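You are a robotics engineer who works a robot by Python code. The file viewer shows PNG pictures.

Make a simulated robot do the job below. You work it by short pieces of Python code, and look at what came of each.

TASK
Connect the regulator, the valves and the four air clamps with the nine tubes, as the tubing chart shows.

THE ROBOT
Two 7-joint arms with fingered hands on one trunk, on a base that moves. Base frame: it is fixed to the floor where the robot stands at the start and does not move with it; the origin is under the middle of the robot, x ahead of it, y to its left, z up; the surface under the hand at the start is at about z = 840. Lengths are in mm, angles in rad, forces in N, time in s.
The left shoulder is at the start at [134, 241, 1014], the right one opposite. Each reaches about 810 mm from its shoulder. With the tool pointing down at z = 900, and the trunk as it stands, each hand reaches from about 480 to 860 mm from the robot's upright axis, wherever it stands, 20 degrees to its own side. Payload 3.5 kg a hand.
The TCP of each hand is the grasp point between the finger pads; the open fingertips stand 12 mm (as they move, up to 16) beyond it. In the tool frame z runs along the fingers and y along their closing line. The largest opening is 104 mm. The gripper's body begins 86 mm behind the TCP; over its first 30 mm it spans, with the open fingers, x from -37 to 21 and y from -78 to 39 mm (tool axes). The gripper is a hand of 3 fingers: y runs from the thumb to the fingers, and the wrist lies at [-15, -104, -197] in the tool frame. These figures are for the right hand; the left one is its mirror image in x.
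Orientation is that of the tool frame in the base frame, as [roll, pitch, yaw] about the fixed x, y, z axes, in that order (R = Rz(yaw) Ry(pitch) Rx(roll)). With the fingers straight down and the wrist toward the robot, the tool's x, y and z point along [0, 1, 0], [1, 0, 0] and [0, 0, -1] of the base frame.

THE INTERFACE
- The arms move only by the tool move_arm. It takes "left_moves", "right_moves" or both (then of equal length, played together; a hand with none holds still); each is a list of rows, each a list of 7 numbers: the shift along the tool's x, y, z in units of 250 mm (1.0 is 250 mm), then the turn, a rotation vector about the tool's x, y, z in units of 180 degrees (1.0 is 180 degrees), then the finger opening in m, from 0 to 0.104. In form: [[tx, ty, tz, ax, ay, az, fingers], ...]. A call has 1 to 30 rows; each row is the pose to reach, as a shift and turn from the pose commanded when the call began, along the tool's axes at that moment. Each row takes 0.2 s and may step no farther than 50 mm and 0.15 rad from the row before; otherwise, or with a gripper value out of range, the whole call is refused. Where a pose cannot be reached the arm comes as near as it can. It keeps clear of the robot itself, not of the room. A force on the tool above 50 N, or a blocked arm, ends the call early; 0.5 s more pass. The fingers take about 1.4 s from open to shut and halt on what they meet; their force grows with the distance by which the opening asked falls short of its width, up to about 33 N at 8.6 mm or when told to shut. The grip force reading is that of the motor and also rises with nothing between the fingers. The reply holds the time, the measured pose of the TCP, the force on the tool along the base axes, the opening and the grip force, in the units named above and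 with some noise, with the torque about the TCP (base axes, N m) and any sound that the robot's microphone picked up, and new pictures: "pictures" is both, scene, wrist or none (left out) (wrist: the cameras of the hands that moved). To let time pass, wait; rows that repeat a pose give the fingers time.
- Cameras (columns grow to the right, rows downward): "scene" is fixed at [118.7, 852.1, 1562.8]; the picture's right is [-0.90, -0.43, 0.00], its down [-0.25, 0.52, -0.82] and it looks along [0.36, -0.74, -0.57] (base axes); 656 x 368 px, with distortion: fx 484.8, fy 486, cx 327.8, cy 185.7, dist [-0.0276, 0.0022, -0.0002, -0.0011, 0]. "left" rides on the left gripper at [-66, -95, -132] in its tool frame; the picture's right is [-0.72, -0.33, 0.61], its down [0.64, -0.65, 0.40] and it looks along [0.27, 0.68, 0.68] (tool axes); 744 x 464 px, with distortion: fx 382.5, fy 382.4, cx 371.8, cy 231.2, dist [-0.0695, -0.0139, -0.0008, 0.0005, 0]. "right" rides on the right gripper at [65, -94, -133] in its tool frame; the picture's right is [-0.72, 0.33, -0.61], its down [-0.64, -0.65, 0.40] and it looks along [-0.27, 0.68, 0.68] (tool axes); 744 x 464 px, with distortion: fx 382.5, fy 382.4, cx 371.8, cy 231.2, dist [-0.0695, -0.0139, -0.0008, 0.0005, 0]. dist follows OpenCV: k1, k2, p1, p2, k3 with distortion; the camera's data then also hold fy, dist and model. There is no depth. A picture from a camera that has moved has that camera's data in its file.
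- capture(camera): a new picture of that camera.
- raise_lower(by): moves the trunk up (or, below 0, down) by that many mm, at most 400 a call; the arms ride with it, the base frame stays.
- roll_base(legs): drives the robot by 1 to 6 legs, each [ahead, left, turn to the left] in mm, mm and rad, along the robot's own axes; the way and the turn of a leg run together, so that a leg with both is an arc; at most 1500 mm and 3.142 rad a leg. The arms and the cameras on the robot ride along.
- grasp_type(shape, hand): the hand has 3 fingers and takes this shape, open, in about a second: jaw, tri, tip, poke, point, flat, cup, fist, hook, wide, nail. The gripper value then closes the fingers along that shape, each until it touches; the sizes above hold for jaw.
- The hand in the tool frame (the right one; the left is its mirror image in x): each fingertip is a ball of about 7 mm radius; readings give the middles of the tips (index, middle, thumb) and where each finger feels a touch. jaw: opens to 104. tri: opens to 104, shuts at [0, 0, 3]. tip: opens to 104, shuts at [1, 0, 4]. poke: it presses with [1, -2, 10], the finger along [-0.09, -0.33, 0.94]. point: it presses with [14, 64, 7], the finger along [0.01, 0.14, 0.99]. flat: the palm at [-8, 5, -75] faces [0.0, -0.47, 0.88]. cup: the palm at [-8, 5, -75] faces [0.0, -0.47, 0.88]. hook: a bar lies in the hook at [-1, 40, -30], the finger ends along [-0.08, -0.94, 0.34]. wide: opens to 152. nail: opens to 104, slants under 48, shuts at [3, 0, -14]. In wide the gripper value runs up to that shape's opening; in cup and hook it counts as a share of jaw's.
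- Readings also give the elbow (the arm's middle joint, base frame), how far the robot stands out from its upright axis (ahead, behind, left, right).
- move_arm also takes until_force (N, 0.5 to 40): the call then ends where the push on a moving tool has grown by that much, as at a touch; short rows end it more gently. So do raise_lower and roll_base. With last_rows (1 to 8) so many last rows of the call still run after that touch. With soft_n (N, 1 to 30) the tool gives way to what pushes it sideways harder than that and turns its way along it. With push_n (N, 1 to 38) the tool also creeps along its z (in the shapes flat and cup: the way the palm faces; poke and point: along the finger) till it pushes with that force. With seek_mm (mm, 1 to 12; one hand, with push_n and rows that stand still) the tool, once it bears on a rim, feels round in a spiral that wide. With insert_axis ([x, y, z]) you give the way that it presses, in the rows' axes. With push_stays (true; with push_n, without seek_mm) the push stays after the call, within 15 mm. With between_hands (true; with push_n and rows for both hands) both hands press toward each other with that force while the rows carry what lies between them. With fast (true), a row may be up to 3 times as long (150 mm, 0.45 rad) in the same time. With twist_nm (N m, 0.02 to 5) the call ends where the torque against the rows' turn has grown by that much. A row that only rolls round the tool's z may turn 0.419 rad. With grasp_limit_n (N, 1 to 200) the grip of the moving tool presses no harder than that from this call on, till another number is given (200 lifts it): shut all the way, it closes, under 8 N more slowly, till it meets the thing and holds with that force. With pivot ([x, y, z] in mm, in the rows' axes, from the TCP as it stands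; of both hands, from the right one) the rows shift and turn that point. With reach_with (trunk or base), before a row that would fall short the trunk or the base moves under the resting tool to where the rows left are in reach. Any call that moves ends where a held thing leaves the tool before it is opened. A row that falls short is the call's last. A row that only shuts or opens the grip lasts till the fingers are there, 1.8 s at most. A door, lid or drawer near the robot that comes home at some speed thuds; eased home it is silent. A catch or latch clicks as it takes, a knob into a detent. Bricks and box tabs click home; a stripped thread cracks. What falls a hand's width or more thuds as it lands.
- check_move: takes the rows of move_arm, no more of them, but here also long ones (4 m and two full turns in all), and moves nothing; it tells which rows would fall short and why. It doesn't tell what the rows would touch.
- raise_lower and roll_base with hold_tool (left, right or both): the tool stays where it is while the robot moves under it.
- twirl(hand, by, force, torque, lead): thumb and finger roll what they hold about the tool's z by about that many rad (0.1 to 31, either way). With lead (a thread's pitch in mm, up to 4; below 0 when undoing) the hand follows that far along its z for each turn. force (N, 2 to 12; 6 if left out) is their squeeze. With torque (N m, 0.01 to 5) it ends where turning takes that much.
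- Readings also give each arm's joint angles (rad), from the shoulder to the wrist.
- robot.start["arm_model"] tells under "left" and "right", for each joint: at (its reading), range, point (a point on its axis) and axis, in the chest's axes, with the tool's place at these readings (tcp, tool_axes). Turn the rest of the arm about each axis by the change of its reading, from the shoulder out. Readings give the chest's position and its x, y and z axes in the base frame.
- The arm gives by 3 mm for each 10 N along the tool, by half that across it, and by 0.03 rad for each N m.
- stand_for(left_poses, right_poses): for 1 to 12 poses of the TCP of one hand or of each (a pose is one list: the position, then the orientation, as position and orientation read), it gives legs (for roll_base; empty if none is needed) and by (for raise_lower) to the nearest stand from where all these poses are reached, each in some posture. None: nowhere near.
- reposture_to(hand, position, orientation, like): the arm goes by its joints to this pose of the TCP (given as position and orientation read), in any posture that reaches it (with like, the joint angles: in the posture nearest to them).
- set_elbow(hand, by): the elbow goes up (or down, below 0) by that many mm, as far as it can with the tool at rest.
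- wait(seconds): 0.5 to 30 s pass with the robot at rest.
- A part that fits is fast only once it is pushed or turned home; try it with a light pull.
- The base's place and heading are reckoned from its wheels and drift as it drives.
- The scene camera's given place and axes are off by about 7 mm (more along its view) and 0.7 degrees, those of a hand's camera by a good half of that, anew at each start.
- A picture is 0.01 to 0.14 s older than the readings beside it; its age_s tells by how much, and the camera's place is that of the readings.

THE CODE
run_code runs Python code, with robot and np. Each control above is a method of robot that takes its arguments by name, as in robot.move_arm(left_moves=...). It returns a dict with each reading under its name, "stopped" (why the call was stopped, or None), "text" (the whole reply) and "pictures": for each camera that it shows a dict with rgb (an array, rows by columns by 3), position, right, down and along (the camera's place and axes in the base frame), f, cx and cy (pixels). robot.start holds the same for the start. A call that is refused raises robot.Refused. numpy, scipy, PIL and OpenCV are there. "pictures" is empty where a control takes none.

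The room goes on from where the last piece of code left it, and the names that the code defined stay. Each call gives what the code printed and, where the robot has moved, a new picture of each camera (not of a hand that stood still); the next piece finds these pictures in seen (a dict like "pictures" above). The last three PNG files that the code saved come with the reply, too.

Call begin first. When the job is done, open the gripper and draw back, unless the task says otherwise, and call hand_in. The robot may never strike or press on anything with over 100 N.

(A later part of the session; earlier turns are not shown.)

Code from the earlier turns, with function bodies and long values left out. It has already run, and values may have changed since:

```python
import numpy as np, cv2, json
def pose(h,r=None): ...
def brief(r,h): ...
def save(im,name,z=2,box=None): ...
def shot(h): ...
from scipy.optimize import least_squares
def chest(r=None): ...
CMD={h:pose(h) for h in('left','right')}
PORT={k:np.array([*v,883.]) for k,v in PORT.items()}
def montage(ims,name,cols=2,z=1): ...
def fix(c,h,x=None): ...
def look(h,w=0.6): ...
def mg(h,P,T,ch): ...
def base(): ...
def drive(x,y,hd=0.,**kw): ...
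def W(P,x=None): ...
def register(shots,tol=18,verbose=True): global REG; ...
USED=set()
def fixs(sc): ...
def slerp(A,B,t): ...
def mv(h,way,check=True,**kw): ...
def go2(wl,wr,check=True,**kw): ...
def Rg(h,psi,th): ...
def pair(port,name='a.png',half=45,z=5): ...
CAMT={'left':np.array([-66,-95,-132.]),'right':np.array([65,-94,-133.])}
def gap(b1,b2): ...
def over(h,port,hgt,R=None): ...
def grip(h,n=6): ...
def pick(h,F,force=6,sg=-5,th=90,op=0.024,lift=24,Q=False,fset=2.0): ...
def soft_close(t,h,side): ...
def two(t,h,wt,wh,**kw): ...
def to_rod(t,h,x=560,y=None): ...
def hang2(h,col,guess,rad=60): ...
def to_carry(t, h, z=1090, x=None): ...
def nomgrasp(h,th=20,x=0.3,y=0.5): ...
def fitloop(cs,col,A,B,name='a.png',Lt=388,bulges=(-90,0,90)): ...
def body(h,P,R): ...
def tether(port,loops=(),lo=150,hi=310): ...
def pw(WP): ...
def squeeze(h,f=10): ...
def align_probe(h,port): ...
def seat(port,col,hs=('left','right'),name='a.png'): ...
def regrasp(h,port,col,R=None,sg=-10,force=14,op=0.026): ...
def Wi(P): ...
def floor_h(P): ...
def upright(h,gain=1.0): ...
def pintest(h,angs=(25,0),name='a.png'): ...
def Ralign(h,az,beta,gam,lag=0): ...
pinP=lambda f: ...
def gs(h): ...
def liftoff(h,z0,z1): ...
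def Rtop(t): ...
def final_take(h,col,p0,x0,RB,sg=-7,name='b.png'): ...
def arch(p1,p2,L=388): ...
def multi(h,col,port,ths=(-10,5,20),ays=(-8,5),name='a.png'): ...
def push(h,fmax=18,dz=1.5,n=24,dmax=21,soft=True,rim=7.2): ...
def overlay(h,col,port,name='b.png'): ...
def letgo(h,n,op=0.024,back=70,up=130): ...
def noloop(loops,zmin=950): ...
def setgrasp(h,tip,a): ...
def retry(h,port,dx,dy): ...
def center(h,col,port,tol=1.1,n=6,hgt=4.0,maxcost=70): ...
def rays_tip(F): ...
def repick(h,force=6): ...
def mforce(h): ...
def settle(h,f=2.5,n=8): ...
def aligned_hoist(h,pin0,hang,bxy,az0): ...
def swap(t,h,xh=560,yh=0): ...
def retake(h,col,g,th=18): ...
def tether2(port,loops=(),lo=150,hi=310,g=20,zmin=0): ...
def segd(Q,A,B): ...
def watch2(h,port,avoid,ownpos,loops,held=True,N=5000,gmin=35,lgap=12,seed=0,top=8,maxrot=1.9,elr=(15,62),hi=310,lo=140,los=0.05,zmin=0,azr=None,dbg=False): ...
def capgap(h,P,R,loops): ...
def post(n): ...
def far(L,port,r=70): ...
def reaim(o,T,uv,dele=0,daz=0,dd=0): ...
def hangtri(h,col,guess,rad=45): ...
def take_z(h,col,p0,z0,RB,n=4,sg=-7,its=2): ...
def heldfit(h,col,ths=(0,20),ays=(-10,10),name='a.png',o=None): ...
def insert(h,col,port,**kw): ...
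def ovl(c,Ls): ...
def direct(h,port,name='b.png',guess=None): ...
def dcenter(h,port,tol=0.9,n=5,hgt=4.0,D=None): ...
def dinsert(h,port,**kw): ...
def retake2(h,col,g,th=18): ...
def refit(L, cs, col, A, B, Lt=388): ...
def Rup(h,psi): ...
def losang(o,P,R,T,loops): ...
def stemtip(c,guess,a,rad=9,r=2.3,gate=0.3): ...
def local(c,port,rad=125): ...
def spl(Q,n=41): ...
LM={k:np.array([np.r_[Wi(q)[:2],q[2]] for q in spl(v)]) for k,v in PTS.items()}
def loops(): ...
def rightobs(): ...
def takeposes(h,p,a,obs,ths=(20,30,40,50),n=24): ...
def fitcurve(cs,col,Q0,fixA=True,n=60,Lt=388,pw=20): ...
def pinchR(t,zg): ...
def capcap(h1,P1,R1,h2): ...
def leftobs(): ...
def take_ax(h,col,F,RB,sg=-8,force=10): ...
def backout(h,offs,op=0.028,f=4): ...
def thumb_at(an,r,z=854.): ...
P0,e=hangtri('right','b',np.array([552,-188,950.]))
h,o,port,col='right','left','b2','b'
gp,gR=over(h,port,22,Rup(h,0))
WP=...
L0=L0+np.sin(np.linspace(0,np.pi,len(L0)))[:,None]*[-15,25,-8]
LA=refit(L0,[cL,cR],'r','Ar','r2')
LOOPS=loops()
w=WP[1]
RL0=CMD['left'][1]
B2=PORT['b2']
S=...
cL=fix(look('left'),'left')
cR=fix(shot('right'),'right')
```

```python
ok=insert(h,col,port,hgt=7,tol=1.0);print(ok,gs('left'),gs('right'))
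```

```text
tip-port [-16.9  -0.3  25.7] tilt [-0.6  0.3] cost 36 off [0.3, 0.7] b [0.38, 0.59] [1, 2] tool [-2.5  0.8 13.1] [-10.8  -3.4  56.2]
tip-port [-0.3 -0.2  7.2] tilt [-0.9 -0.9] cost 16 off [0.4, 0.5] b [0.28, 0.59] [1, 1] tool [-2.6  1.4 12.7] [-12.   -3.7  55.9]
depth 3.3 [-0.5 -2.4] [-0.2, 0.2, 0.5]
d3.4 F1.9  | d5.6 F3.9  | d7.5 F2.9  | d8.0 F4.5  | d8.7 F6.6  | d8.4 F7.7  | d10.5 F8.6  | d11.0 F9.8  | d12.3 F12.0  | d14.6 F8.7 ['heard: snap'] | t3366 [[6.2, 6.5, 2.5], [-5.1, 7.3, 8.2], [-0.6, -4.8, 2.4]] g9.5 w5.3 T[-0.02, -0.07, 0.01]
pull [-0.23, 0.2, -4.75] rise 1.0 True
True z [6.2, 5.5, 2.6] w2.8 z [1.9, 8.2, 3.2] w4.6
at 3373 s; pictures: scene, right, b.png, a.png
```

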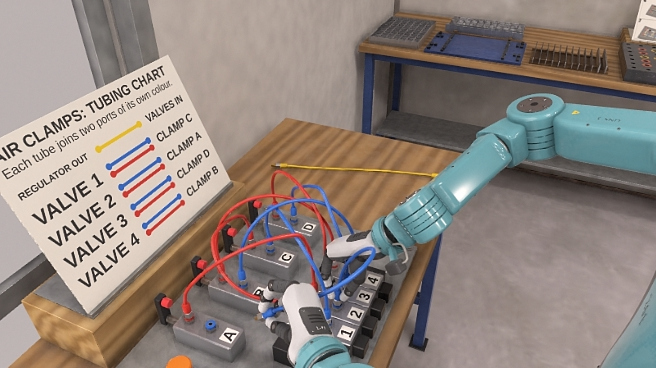

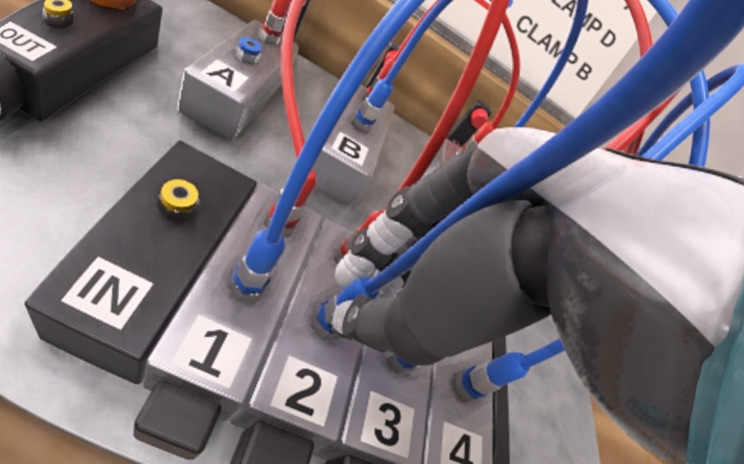

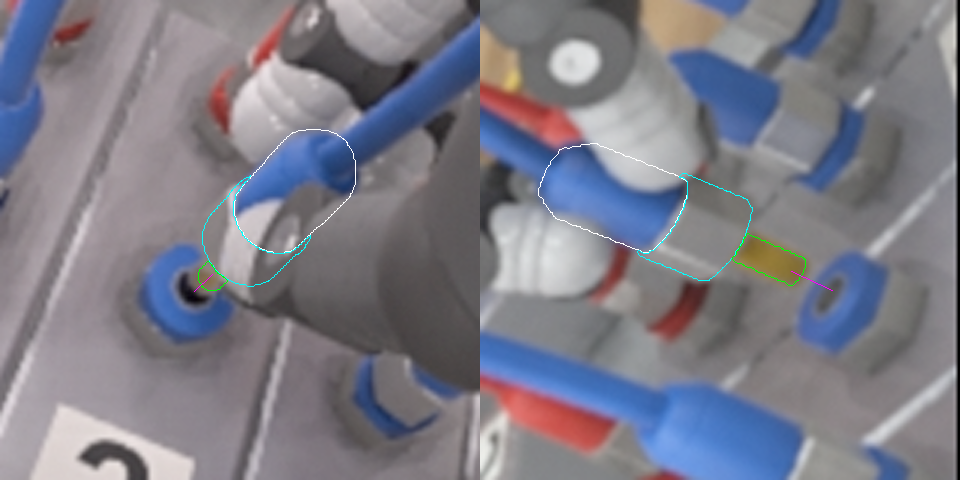

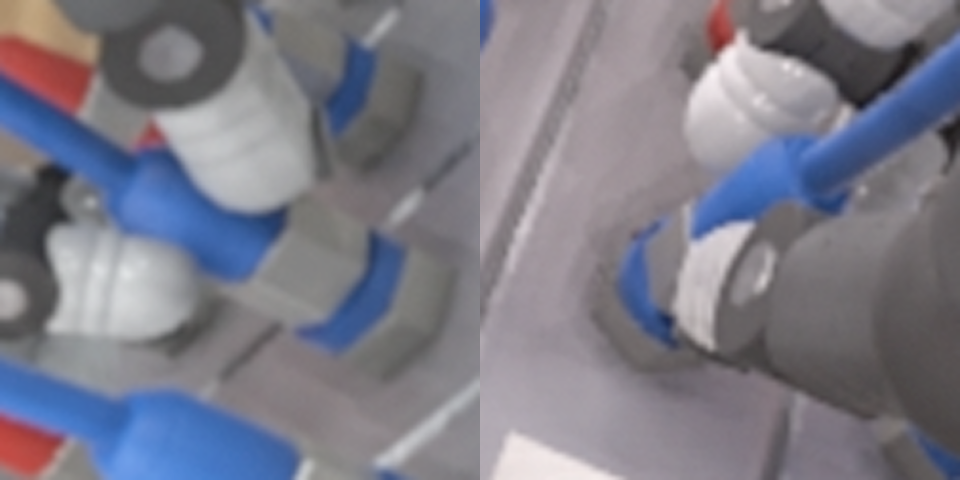

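```python
USED.add('b2');setgrasp('left',[6,-2,34],[10,-5,56])
mv('left',(np.array([395,550,1040.]),Rup('left',-15)),step=8,astep=0.05);print(gs('left'))
ok=backout('right',[[-2,-17,26],[-25,-20,48],[-60,-22,100],[-85,-30,190]],f=3.5);print(ok,gs('left'))
```

```text
z [6.2, 6.3, 2.4] w2.8
t3392 right p[ 228.5  342.4 1117.4] F[-0.2 -0.1 -1. ] w27.8 g0.0 stop:None []
True z [6.2, 6.3, 2.8] w2.8
at 3392 s; pictures: scene, right, left
```

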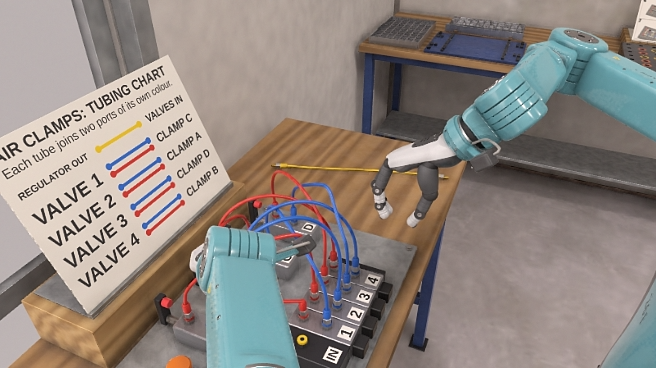

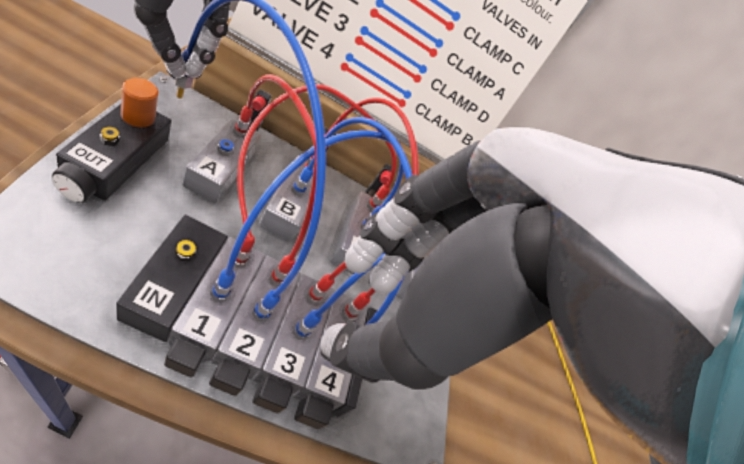

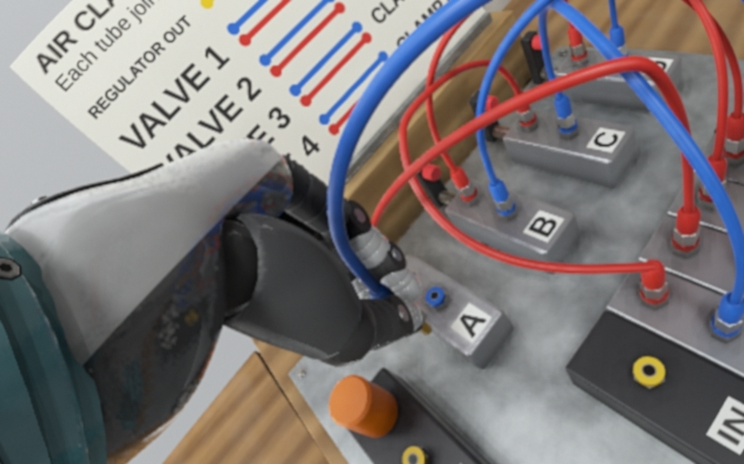

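```python
mv('right',(np.array([240,230,1170.]),Rg('right',0,15)),step=16)
drive(-140,460,hold_tool='left');print(gs('left'))
cL=fix(look('left'),'left');cR=fix(shot('right'),'right');register([cL,cR],tol=16)
h,o,port,col='left','right','Ab','b';LOOPS=loops();LN=arch('Ab','b2')
for psi in(-45,-30,-15,0,15):
    gp,gR=over(h,port,-5,Rup(h,psi));print(psi,capgap(h,gp,gR,LOOPS),mg(h,gp,gR,chest()))
gp,gR=over(h,port,22,Rup(h,-25))
WP=watch2(o,port,body(h,gp,gR),gp+gR@CAMT[h],LOOPS+[far(LN,port)]+[post(n) for n in USED],held=False,N=14000,lgap=18,los=0.055,top=10,elr=(17,55),zmin=960,dbg=True)
```

```text
base [-139.5, 458.0, 0.005] None []
z [6.2, 6.1, 3.3] w2.8
REG [-37.2, 74.4, -0.02, 5.94] n 3 rms 0.18
-45 [25, 148, 82, 203, 81, -10, 234] 0.79
-30 [31, 118, 85, 205, 84, -10, 212] 0.86
-15 [30, 88, 90, 176, 86, -8, 183] 0.87
0 [21, 63, 94, 147, 79, -4, 155] 0.83
15 [11, 43, 96, 122, 49, 1, 133] 0.75
1789 {'t': 14828, 'g': 26982, 'l': 11022, 'los': 1048, 'occ': 32, 'ik': 500}
at 3398 s; pictures: scene, right
```

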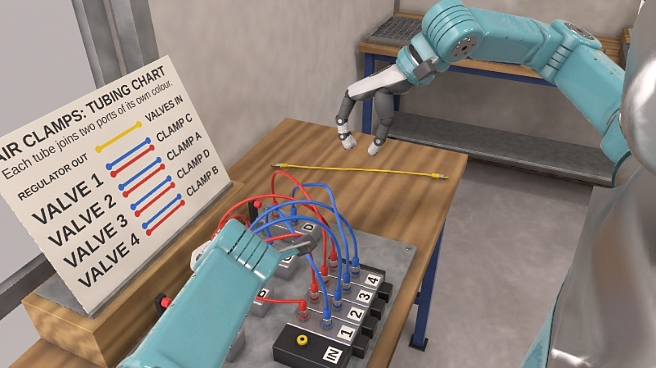

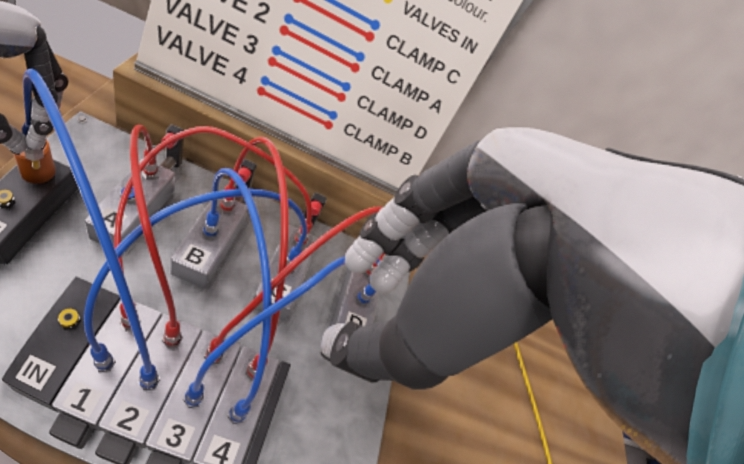

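```python
drive(-100,425,hold_tool='left');print(gs('left'))
cL=fix(look('left'),'left');cR=fix(shot('right'),'right');register([cL,cR],tol=12);LOOPS=loops();LN=arch('Ab','b2')
gp,gR=over(h,port,22,Rup(h,-25));ob=LOOPS+[far(LN,port)]+[post(n) for n in USED]
WPa=watch2(o,port,body(h,gp,gR),gp+gR@CAMT[h],ob,held=False,N=20000,lgap=15,los=0.05,top=6,elr=(17,55),zmin=1000,azr=(-125,-85),dbg=True)
WPb=watch2(o,port,body(h,gp,gR),gp+gR@CAMT[h],ob,held=False,N=20000,lgap=15,los=0.05,top=6,elr=(15,55),zmin=960,azr=(-180,-125),dbg=True)
```

```text
base [-100.5, 421.2, -0.0] None []
z [6.0, 5.7, 2.9] w2.8
REG [-37.42, 74.05, 0.25, 6.29] n 3 rms 0.96
131 {'t': 6436, 'g': 782, 'l': 3027, 'los': 341, 'ik': 10}
[ 577.1  395.7 1054. ] z [ 0.3  0.2 -0.9] y [0.1 1.  0.3] [-0.6 -0.2] el 41 az -93 d 320 mm 0.51 gap 112 lg 25 bl 58 los 0.06 sc 4.0
[ 590.2  449.4 1081.3] z [ 0.5  0.3 -0.8] y [-0.1  1.   0.2] [-0.8 -0.4] el 46 az -90 d 290 mm 0.45 gap 81 lg 33 bl 56 los 0.07 sc 4.0
[ 539.1  359.2 1094.6] z [ 0.7  0.4 -0.7] y [-0.1  0.9  0.4] [-0.7 -0.3] el 31 az -102 d 350 mm 0.56 gap 140 lg 23 bl 61 los 0.08 sc 4.1
[ 483.2  426.5 1103.1] z [ 0.3  0.7 -0.7] y [-0.   0.7  0.7] [-0.8  0.5] el 35 az -111 d 320 mm 0.79 gap 69 lg 17 bl 52 los 0.12 sc 4.2
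[ 514.   354.  1106.9] z [ 0.7  0.2 -0.7] y [0.1 0.9 0.4] [-0.7 -0.3] el 33 az -112 d 350 mm 0.68 gap 142 lg 21 bl 53 los 0.11 sc 4.3
[ 545.3  350.6 1096.1] z [ 0.7  0.4 -0.6] y [-0.2  0.9  0.4] [-0.7 -0.4] el 29 az -100 d 350 mm 0.65 gap 150 lg 18 bl 63 los 0.08 sc 4.3
462 {'t': 6004, 'g': 7047, 'l': 7401, 'los': 281, 'occ': 9}
[328.4 545.6 988. ] z [ 0.8 -0.1 -0.6] y [ 0.1  1.  -0. ] [-0.3  0.4] el 17 az -167 d 320 mm 0.51 gap 41 lg 78 bl 41 los 0.12 sc 4.9
[ 460.9  425.4 1115.7] z [ 0.8  0.1 -0.5] y [-0.   1.   0.2] [-0.7 -0.2] el 36 az -128 d 320 mm 0.55 gap 68 lg 29 bl 42 los 0.06 sc 4.9
[ 310.8  502.  1029.4] z [ 0.8  0.1 -0.5] y [0.  1.  0.3] [-0.4  0.4] el 16 az -160 d 350 mm 0.25 gap 35 lg 56 bl 44 los 0.11 sc 5.0
[ 460.8  445.5 1109. ] z [ 0.4  0.6 -0.7] y [0.1 0.7 0.7] [-0.7  0.5] el 39 az -125 d 320 mm 0.69 gap 53 lg 30 bl 42 los 0.06 sc 5.0
[ 316.   491.8 1008.6] z [ 0.7  0.2 -0.7] y [0.1 0.9 0.3] [-0.2  0.4] el 18 az -157 d 350 mm 0.29 gap 37 lg 39 bl 43 los 0.09 sc 5.0
[ 320.9  490.5 1019.6] z [ 0.7  0.4 -0.6] y [0.6 0.1 0.8] [-0.2  0.4] el 17 az -172 d 350 mm 0.37 gap 37 lg 28 bl 40 los 0.11 sc 5.1
at 3400 s; pictures: scene, right
```

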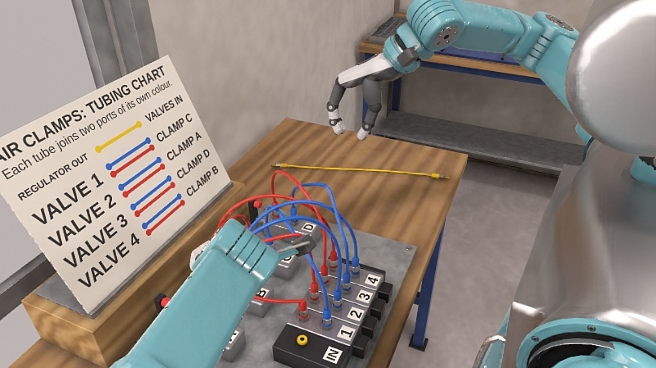

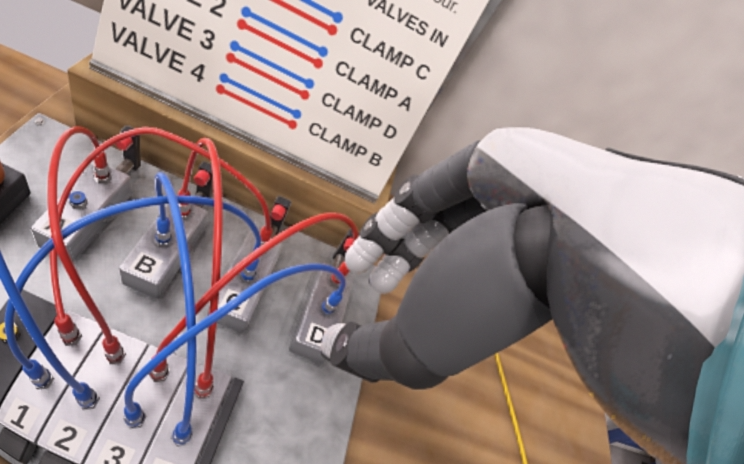

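```python
w=WPa[4]
r=mv(h,[(np.array([440,550,995.]),gR),(gp+[-12,16,4],gR)],step=8,astep=0.05);print(gs(h),r['left_contact_force'])
mv(o,[(np.array([460,290,1175.]),slerp(CMD[o][1],w['R'],0.8),0.012),(w['P']+[0,0,8],w['R'])],step=14,astep=0.08)
cL=fix(look('left'),'left');cR=fix(shot('right'),'right');register([cL,cR],tol=12)
F=multi(h,col,port,ths=(-3,12),ays=(-8,3));D=direct(h,port)
```

```text
z [6.4, 5.0, 3.7] w2.7 [-0.2, -0.1, 0.0]
REG [-37.86, 74.42, 0.22, 6.29] n 2 rms 1.23
-3 -8 cost 125 [ 6.  1. 42.] [ 7.2 -4.7 56.6] [0.49, 0.2]
-3 3 cost 124 [ 5.9  1.1 41.9] [ 7.2 -4.8 56.6] [0.49, 0.2]
12 -8 cost 127 [ 6.   1.  42.2] [ 7.1 -4.5 56.7] [0.49, 0.2]
12 3 cost 124 [ 6.   1.  41.8] [ 7.4 -4.7 56.6] [0.49, 0.2]
direct tip-port [-14.1  14.   25.9] res [0.5, 0.5] [[0.51, 4.13, 5.19], [0.3, 2.22, 2.92]] [1, 1] tool tip [ 3.7 -1.4 35. ]
at 3412 s; pictures: scene, right, left, a.png, b.png
```

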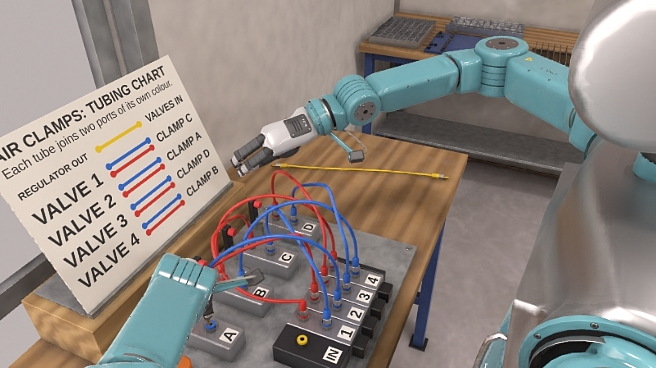

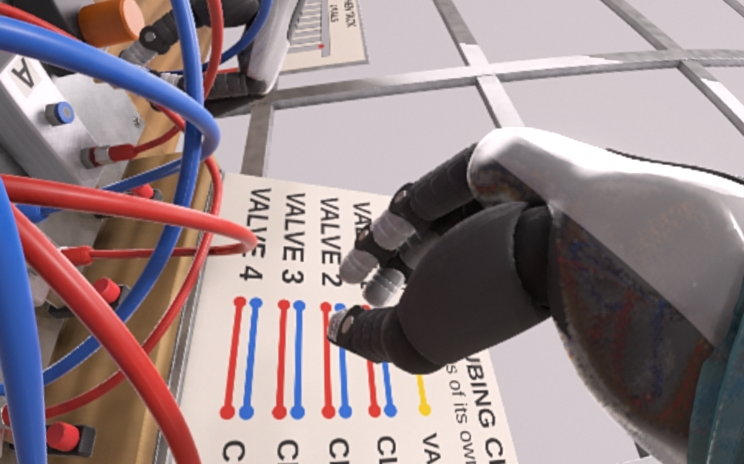

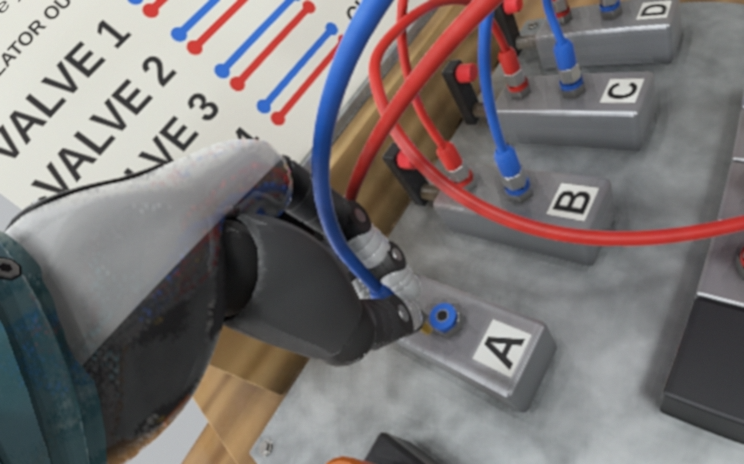

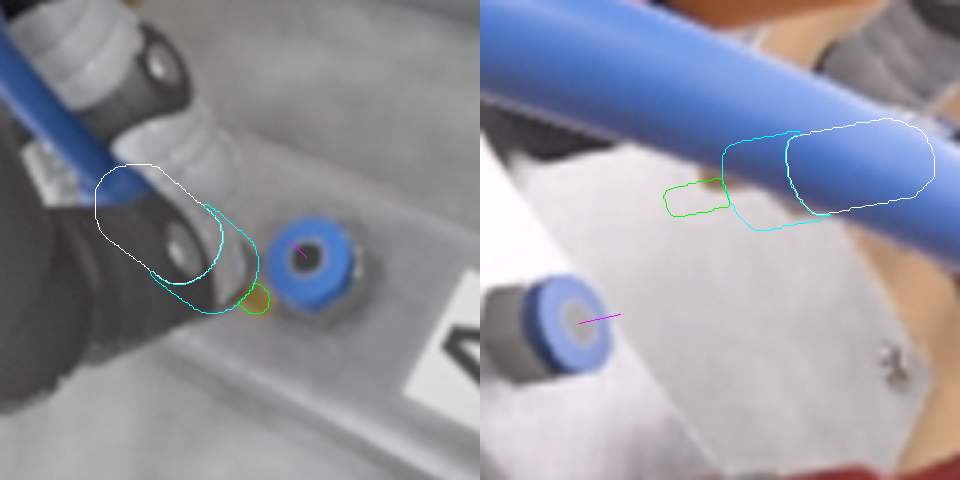

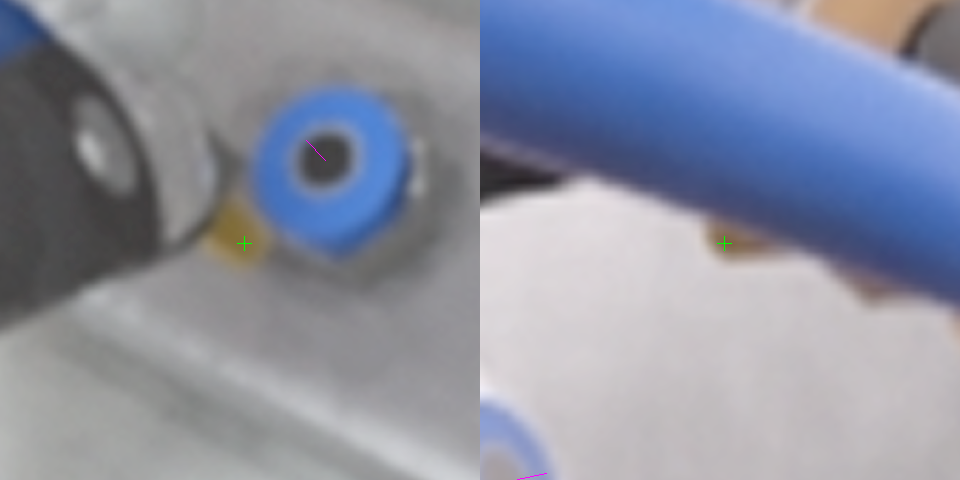

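```python
T=PORT[port]+[0,0,20];mv(o,reaim(o,T,(-.68,-.27),0,2.8,0),step=10)
setgrasp(h,D['tt'],[6.5,-7.5,56.5]);p,R=CMD[h];mv(h,(p+[8,-8,-6],R),step=5);upright(h)
F=multi(h,col,port,ths=(0,10),ays=(-8,));D=direct(h,port)
```

```text
0 -8 cost 28 [ 3.7 -0.4 34.6] [ 6.2 -9.6 56.1] [0.49, 0.51]
10 -8 cost 28 [ 3.6 -0.4 34.7] [ 5.9 -9.3 56.2] [0.49, 0.51]
direct tip-port [-7.1  5.1 20.6] res [0.1, 0.1] [[0.5, 3.94, 4.24], [0.53, 3.87, 7.84]] [1, 1] tool tip [ 2.  -0.6 33. ]
at 3417 s; pictures: scene, right, left, a.png, b.png
```

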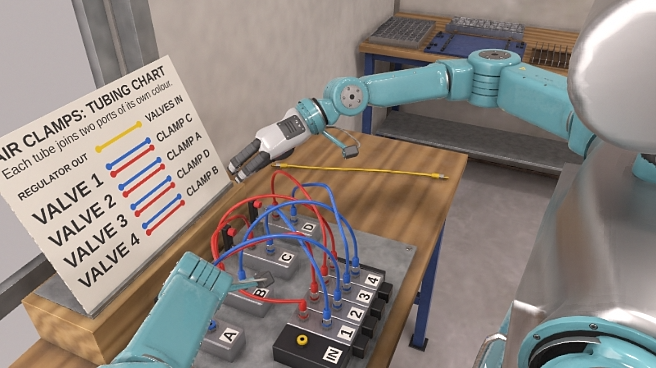

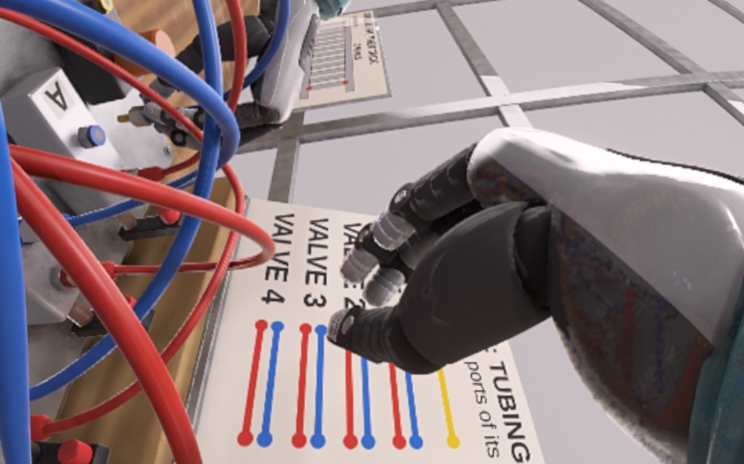

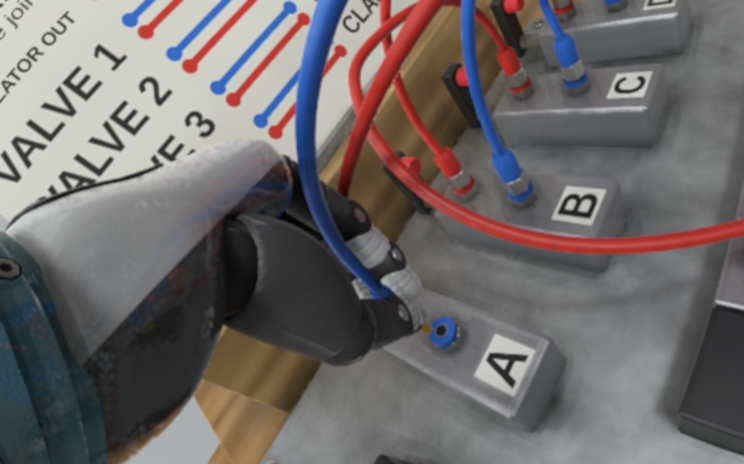

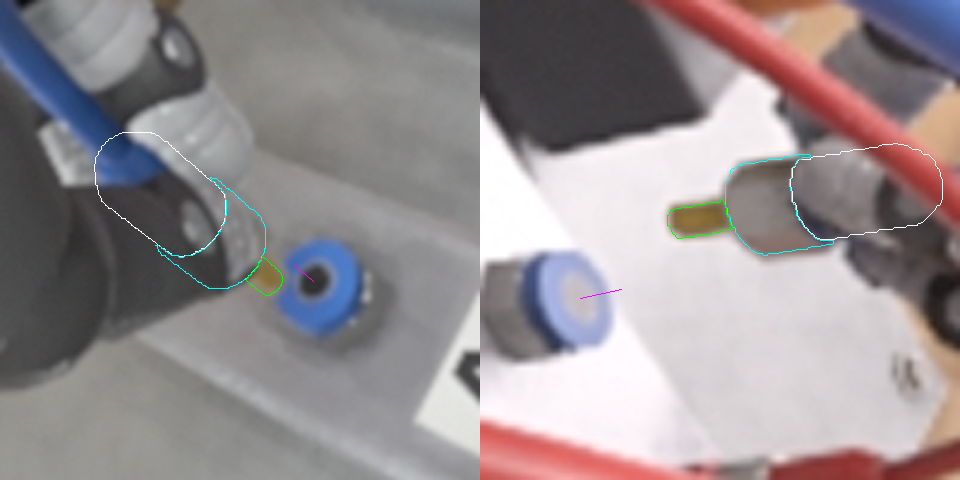

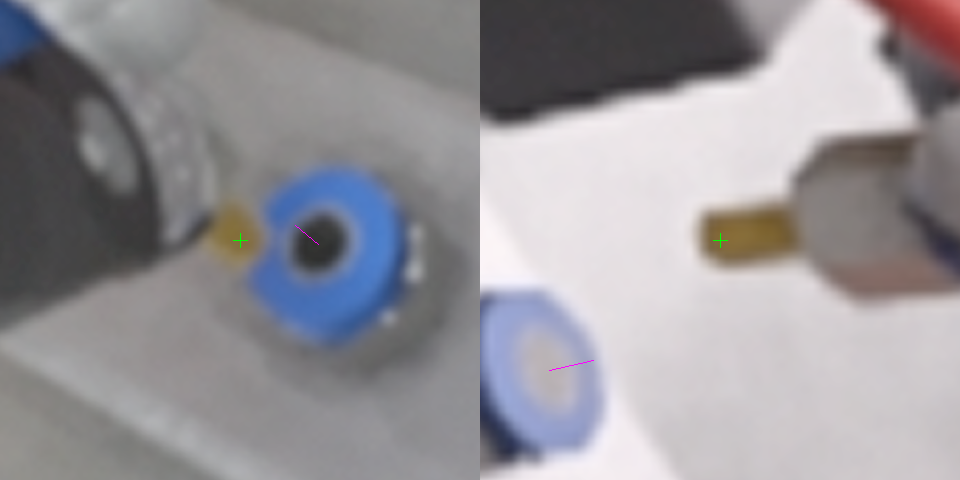

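```python
upright(h)
ok=insert(h,col,port,hgt=9,tol=1.0);print(ok,gs('left'))
```

```text
tip-port [-7.3  5.4 20.2] tilt [0.2 1.3] cost 23 off [0.6, 0.5] b [0.49, 0.52] [1, 1] tool [1.1 3.8 8.4] [ 7.3 -9.8 56. ]
tip-port [-0.3  1.2  9.3] tilt [-1.4  2.2] cost 28 off [0.6, 0.7] b [0.41, 0.46] [0, 1] tool [ 1.9  2.8 10.6] [  7.2 -11.6  55.7]
tip-port [0.8 0.3 9.1] tilt [-0.2  2.2] cost 27 off [0.6, 0.7] b [0.41, 0.45] [0, 1] tool [ 1.1  3.  10.5] [  7.7 -10.5  55.8]
depth 2.8 [-0.4  0.7] [0.2, 0.9, 0.4]
d2.8 F2.0  | d2.4 F4.2  | d4.5 F5.4  | d6.4 F5.3  | d8.6 F6.2  | d9.1 F8.0  | d9.2 F8.5  | d9.7 F9.9  | d10.3 F9.6  | d10.6 F11.1  | d11.1 F14.2  | d14.8 F10.2 ['heard: snap'] | t3440 [[-4.9, 5.2, 7.4], [5.5, 10.4, 6.8], [-0.1, -1.7, 3.3]] g10.4 w3.4 T[-0.02, -0.14, 0.04]
pull [-0.75, 0.33, -4.92] rise 0.5 True
True z [7.1, 6.1, 4.0] w3.0
at 3449 s; pictures: scene, left, b.png, a.png
```

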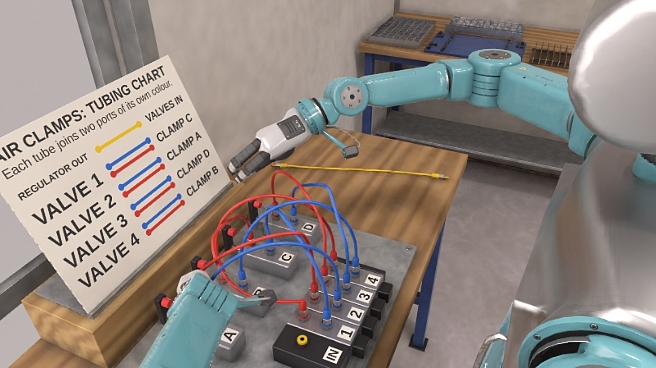

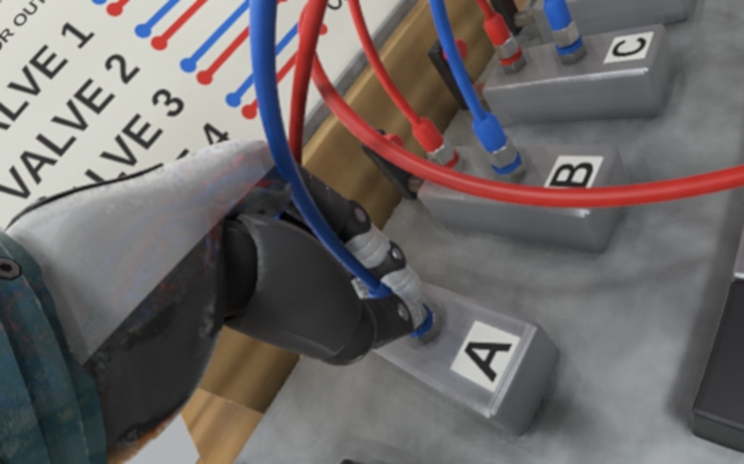

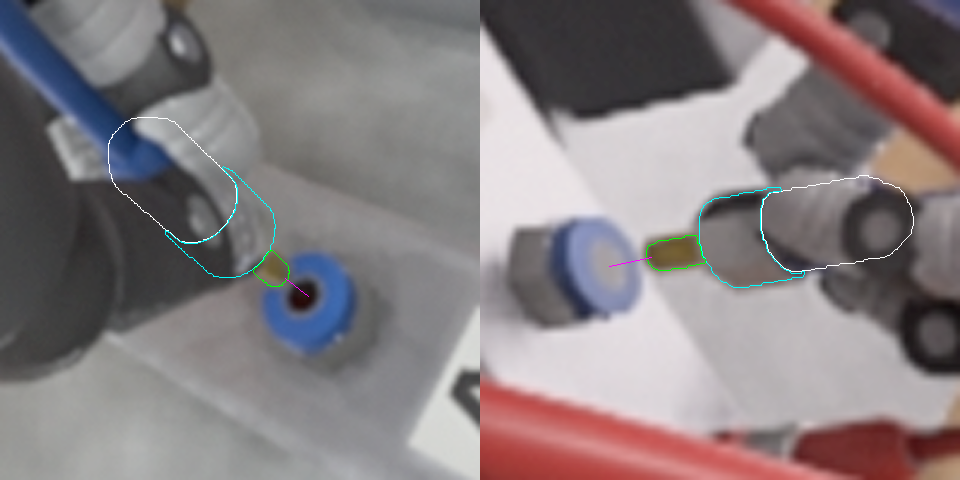

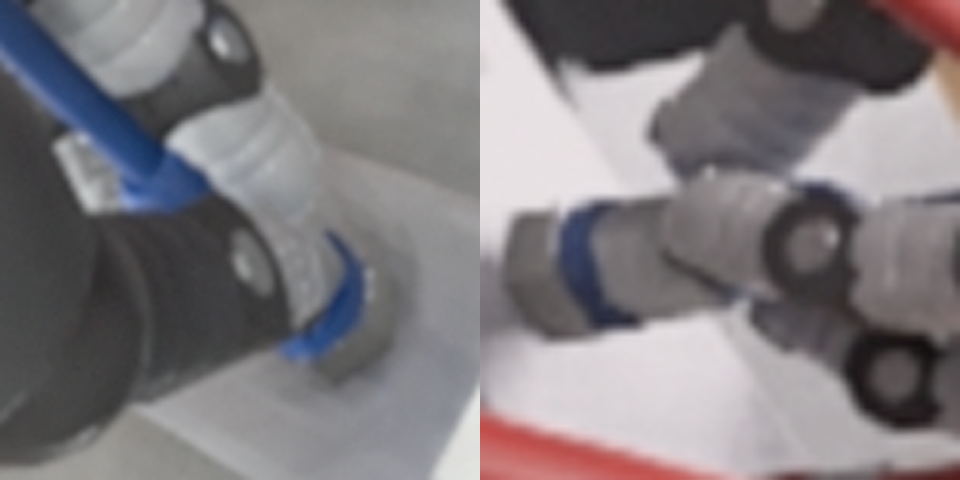

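```python
import inspect
USED.add('Ab')
print(pose('left'),pose('right'))
backout('left',[[2,22,30],[-5,55,70],[-40,75,130],[-100,75,235]],op=0.03)
print(pose('left'))
```

```text
(array([474.5, 530.9, 924.5]), array([[ 0.4,  0.9,  0.1],
       [ 0.9, -0.4, -0.2],
       [-0.1,  0.2, -1. ]])) (array([ 515.3,  361.3, 1105.3]), array([[-0.8, -0. ,  0.6],
       [ 0.2,  0.9,  0.3],
       [-0.6,  0.4, -0.7]]))
t3464 left p[ 373.1  604.6 1159.9] F[-0.8  0.2 -0.9] w29.7 g0.0 stop:None []
(array([ 373.1,  604.6, 1159.9]), array([[ 0.4,  0.9,  0.1],
       [ 0.9, -0.4, -0.2],
       [-0.1,  0.2, -1. ]]))
at 3464 s; pictures: scene, left
```

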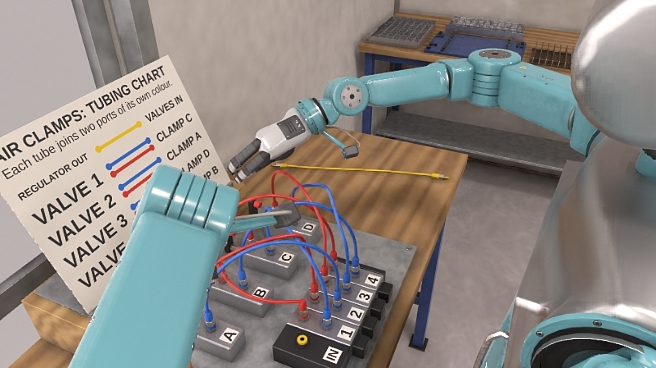

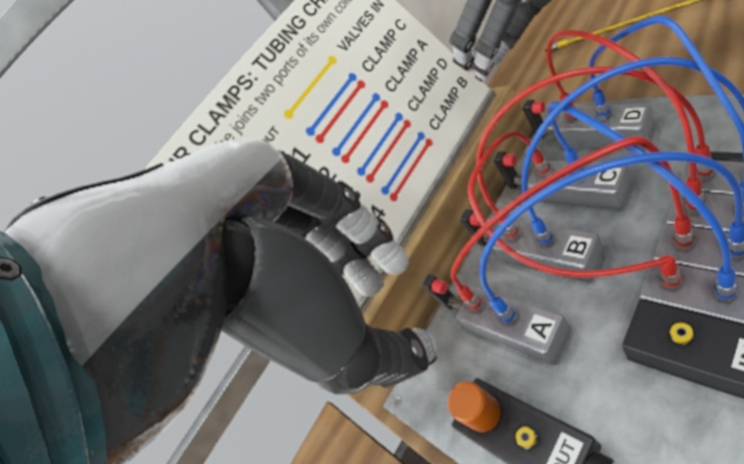

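```python
p,R=CMD['right']
r=mv('right',(p+[-40,-50,70],R),step=8,until_force=5,strict=False);print(brief(r,'right'))
```

```text
t3468 right p[ 475.4  312.7 1175.3] F[ 0.2 -0.2  0.1] w11.9 g0.1 stop:None
at 3468 s; pictures: scene, right
```

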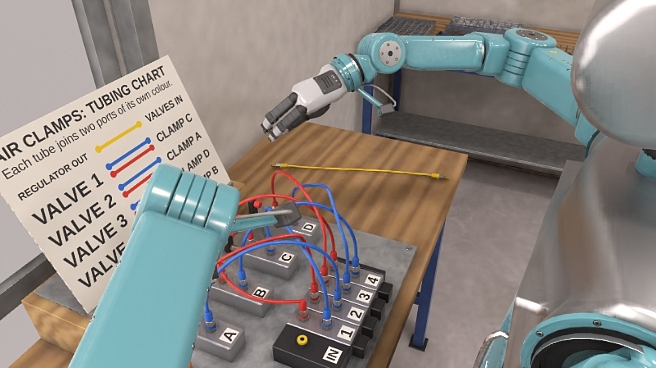

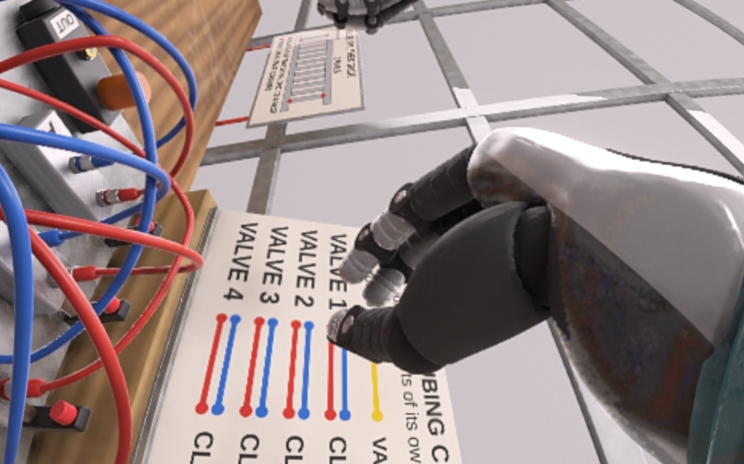

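```python
print(base(),chest())
print(pose('left'),pose('right'))
```

```text
[-100.9  421.4   -0. ] (array([ -66.4,  424.5, 1251.9]), array([[ 1. ,  0. ,  0.1],
       [-0. ,  1. ,  0. ],
       [-0.1,  0. ,  1. ]]))
(array([ 373.2,  604.5, 1159.7]), array([[ 0.4,  0.9,  0.1],
       [ 0.9, -0.4, -0.2],
       [-0.1,  0.2, -1. ]])) (array([ 475.4,  312.7, 1175.3]), array([[-0.8, -0. ,  0.6],
       [ 0.2,  0.9,  0.3],
       [-0.6,  0.4, -0.7]]))
at 3468 s; pictures: none, as the robot has not moved
```

```python
print({k:(len(v),np.round(np.array(v)[:,2].max())) for k,v in LM.items()})
```

```text
{'Cr': (41, np.float64(1026.0)), 'Cb': (41, np.float64(1075.0)), 'Br': (41, np.float64(1080.0)), 'Dr': (41, np.float64(1080.0)), 'Bb': (41, np.float64(1085.0)), 'Ar': (60, np.float64(1070.0)), 'Db': (60, np.float64(1065.0))}
at 3468 s; pictures: none, as the robot has not moved
```

```python
cL=fix(look('left'),'left');cS=fixs(shot('scene'))
p,R=CMD['right']
T=PORT['IN']+[60,0,60]
P,R2=reaim('right',T,(-0.45,0.0))
print(P,R2)
Ls=loops()+[arch('Ab','b2')]
save(np.vstack([ovl(cL,Ls)[:, :656],ovl(cS,Ls)]),'a.png') if 'save' in globals() else None
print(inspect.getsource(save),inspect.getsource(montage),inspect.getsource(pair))
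print(PORT['IN'],PORT['OUT'])
```

```text
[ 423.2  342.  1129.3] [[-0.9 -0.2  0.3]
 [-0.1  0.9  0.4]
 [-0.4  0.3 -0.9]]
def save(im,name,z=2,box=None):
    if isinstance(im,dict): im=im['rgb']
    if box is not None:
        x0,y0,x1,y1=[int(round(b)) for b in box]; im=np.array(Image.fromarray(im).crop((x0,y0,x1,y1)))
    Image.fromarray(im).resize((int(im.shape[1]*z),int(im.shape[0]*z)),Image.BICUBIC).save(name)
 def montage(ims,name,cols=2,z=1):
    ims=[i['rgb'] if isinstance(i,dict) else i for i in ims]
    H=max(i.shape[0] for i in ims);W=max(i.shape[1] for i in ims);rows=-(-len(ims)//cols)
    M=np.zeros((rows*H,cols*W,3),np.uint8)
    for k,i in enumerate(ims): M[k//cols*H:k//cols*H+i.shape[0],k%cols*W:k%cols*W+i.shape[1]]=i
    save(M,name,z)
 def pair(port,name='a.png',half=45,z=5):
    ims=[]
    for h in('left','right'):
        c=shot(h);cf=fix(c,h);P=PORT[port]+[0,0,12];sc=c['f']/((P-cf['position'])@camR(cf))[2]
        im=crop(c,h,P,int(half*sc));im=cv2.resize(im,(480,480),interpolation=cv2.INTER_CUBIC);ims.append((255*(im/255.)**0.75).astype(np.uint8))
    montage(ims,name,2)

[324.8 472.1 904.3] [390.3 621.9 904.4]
at 3469 s; pictures: scene, a.png
```

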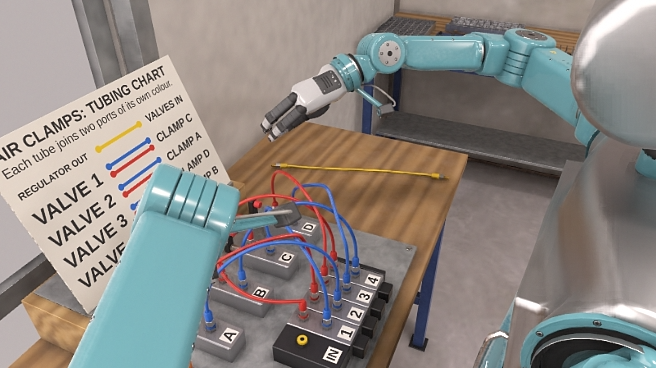

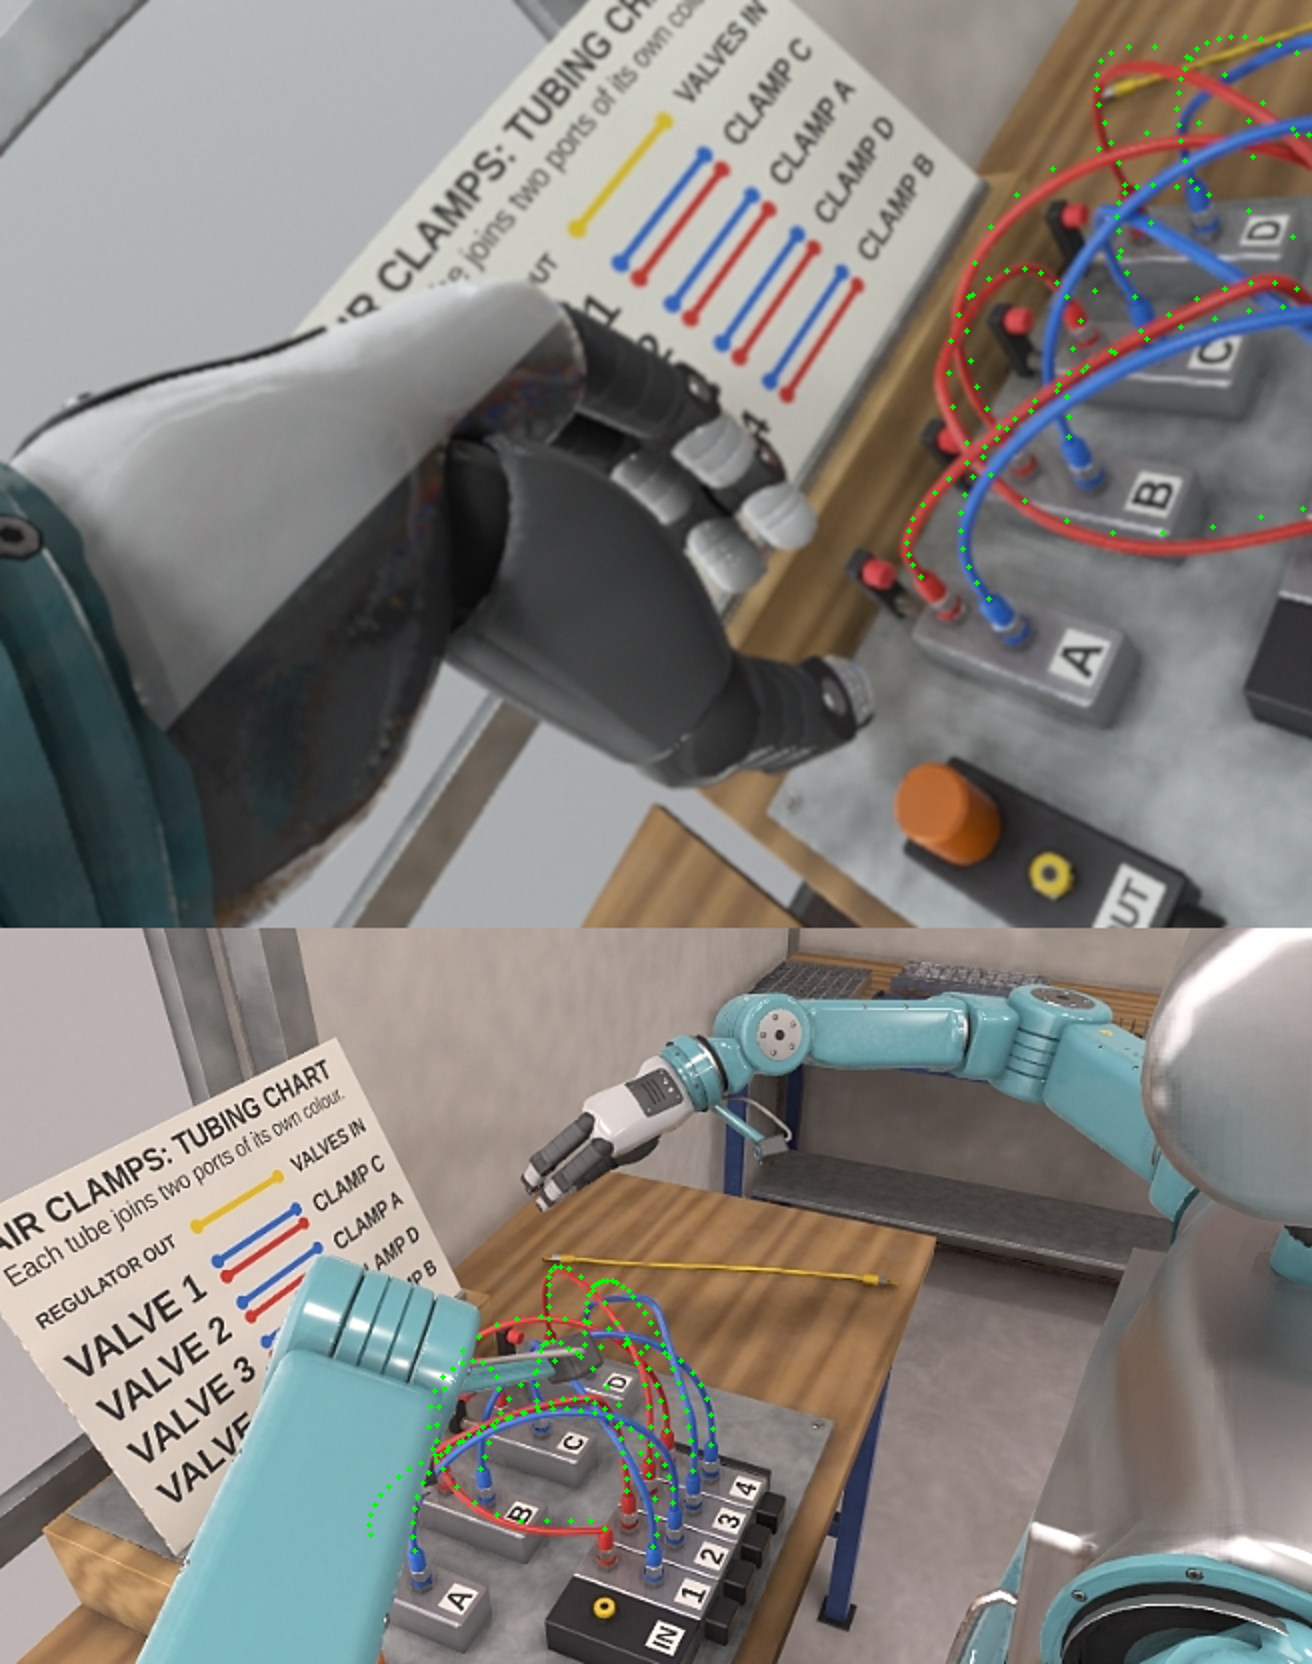

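```python
def Winv(P):
    return least_squares(lambda q:W(q)-P,np.array(P,float)).x
LM['Ab']=np.array([Winv(q) for q in arch('Ab','b2')])
b=base()
go2(([b[0]+520,b[1]+200,1200],Rg('left',0,25)),([b[0]+560,b[1]-200,1200],Rg('right',0,25)),step=15)
drive(-175,85)
print(pose('left')[0],pose('right')[0])
```

```text
base [-173.0, 93.1, 0.01] None []
[ 344.8  291.2 1199.3] [ 386.5 -105.7 1201. ]
at 3475 s; pictures: scene, right, left
```

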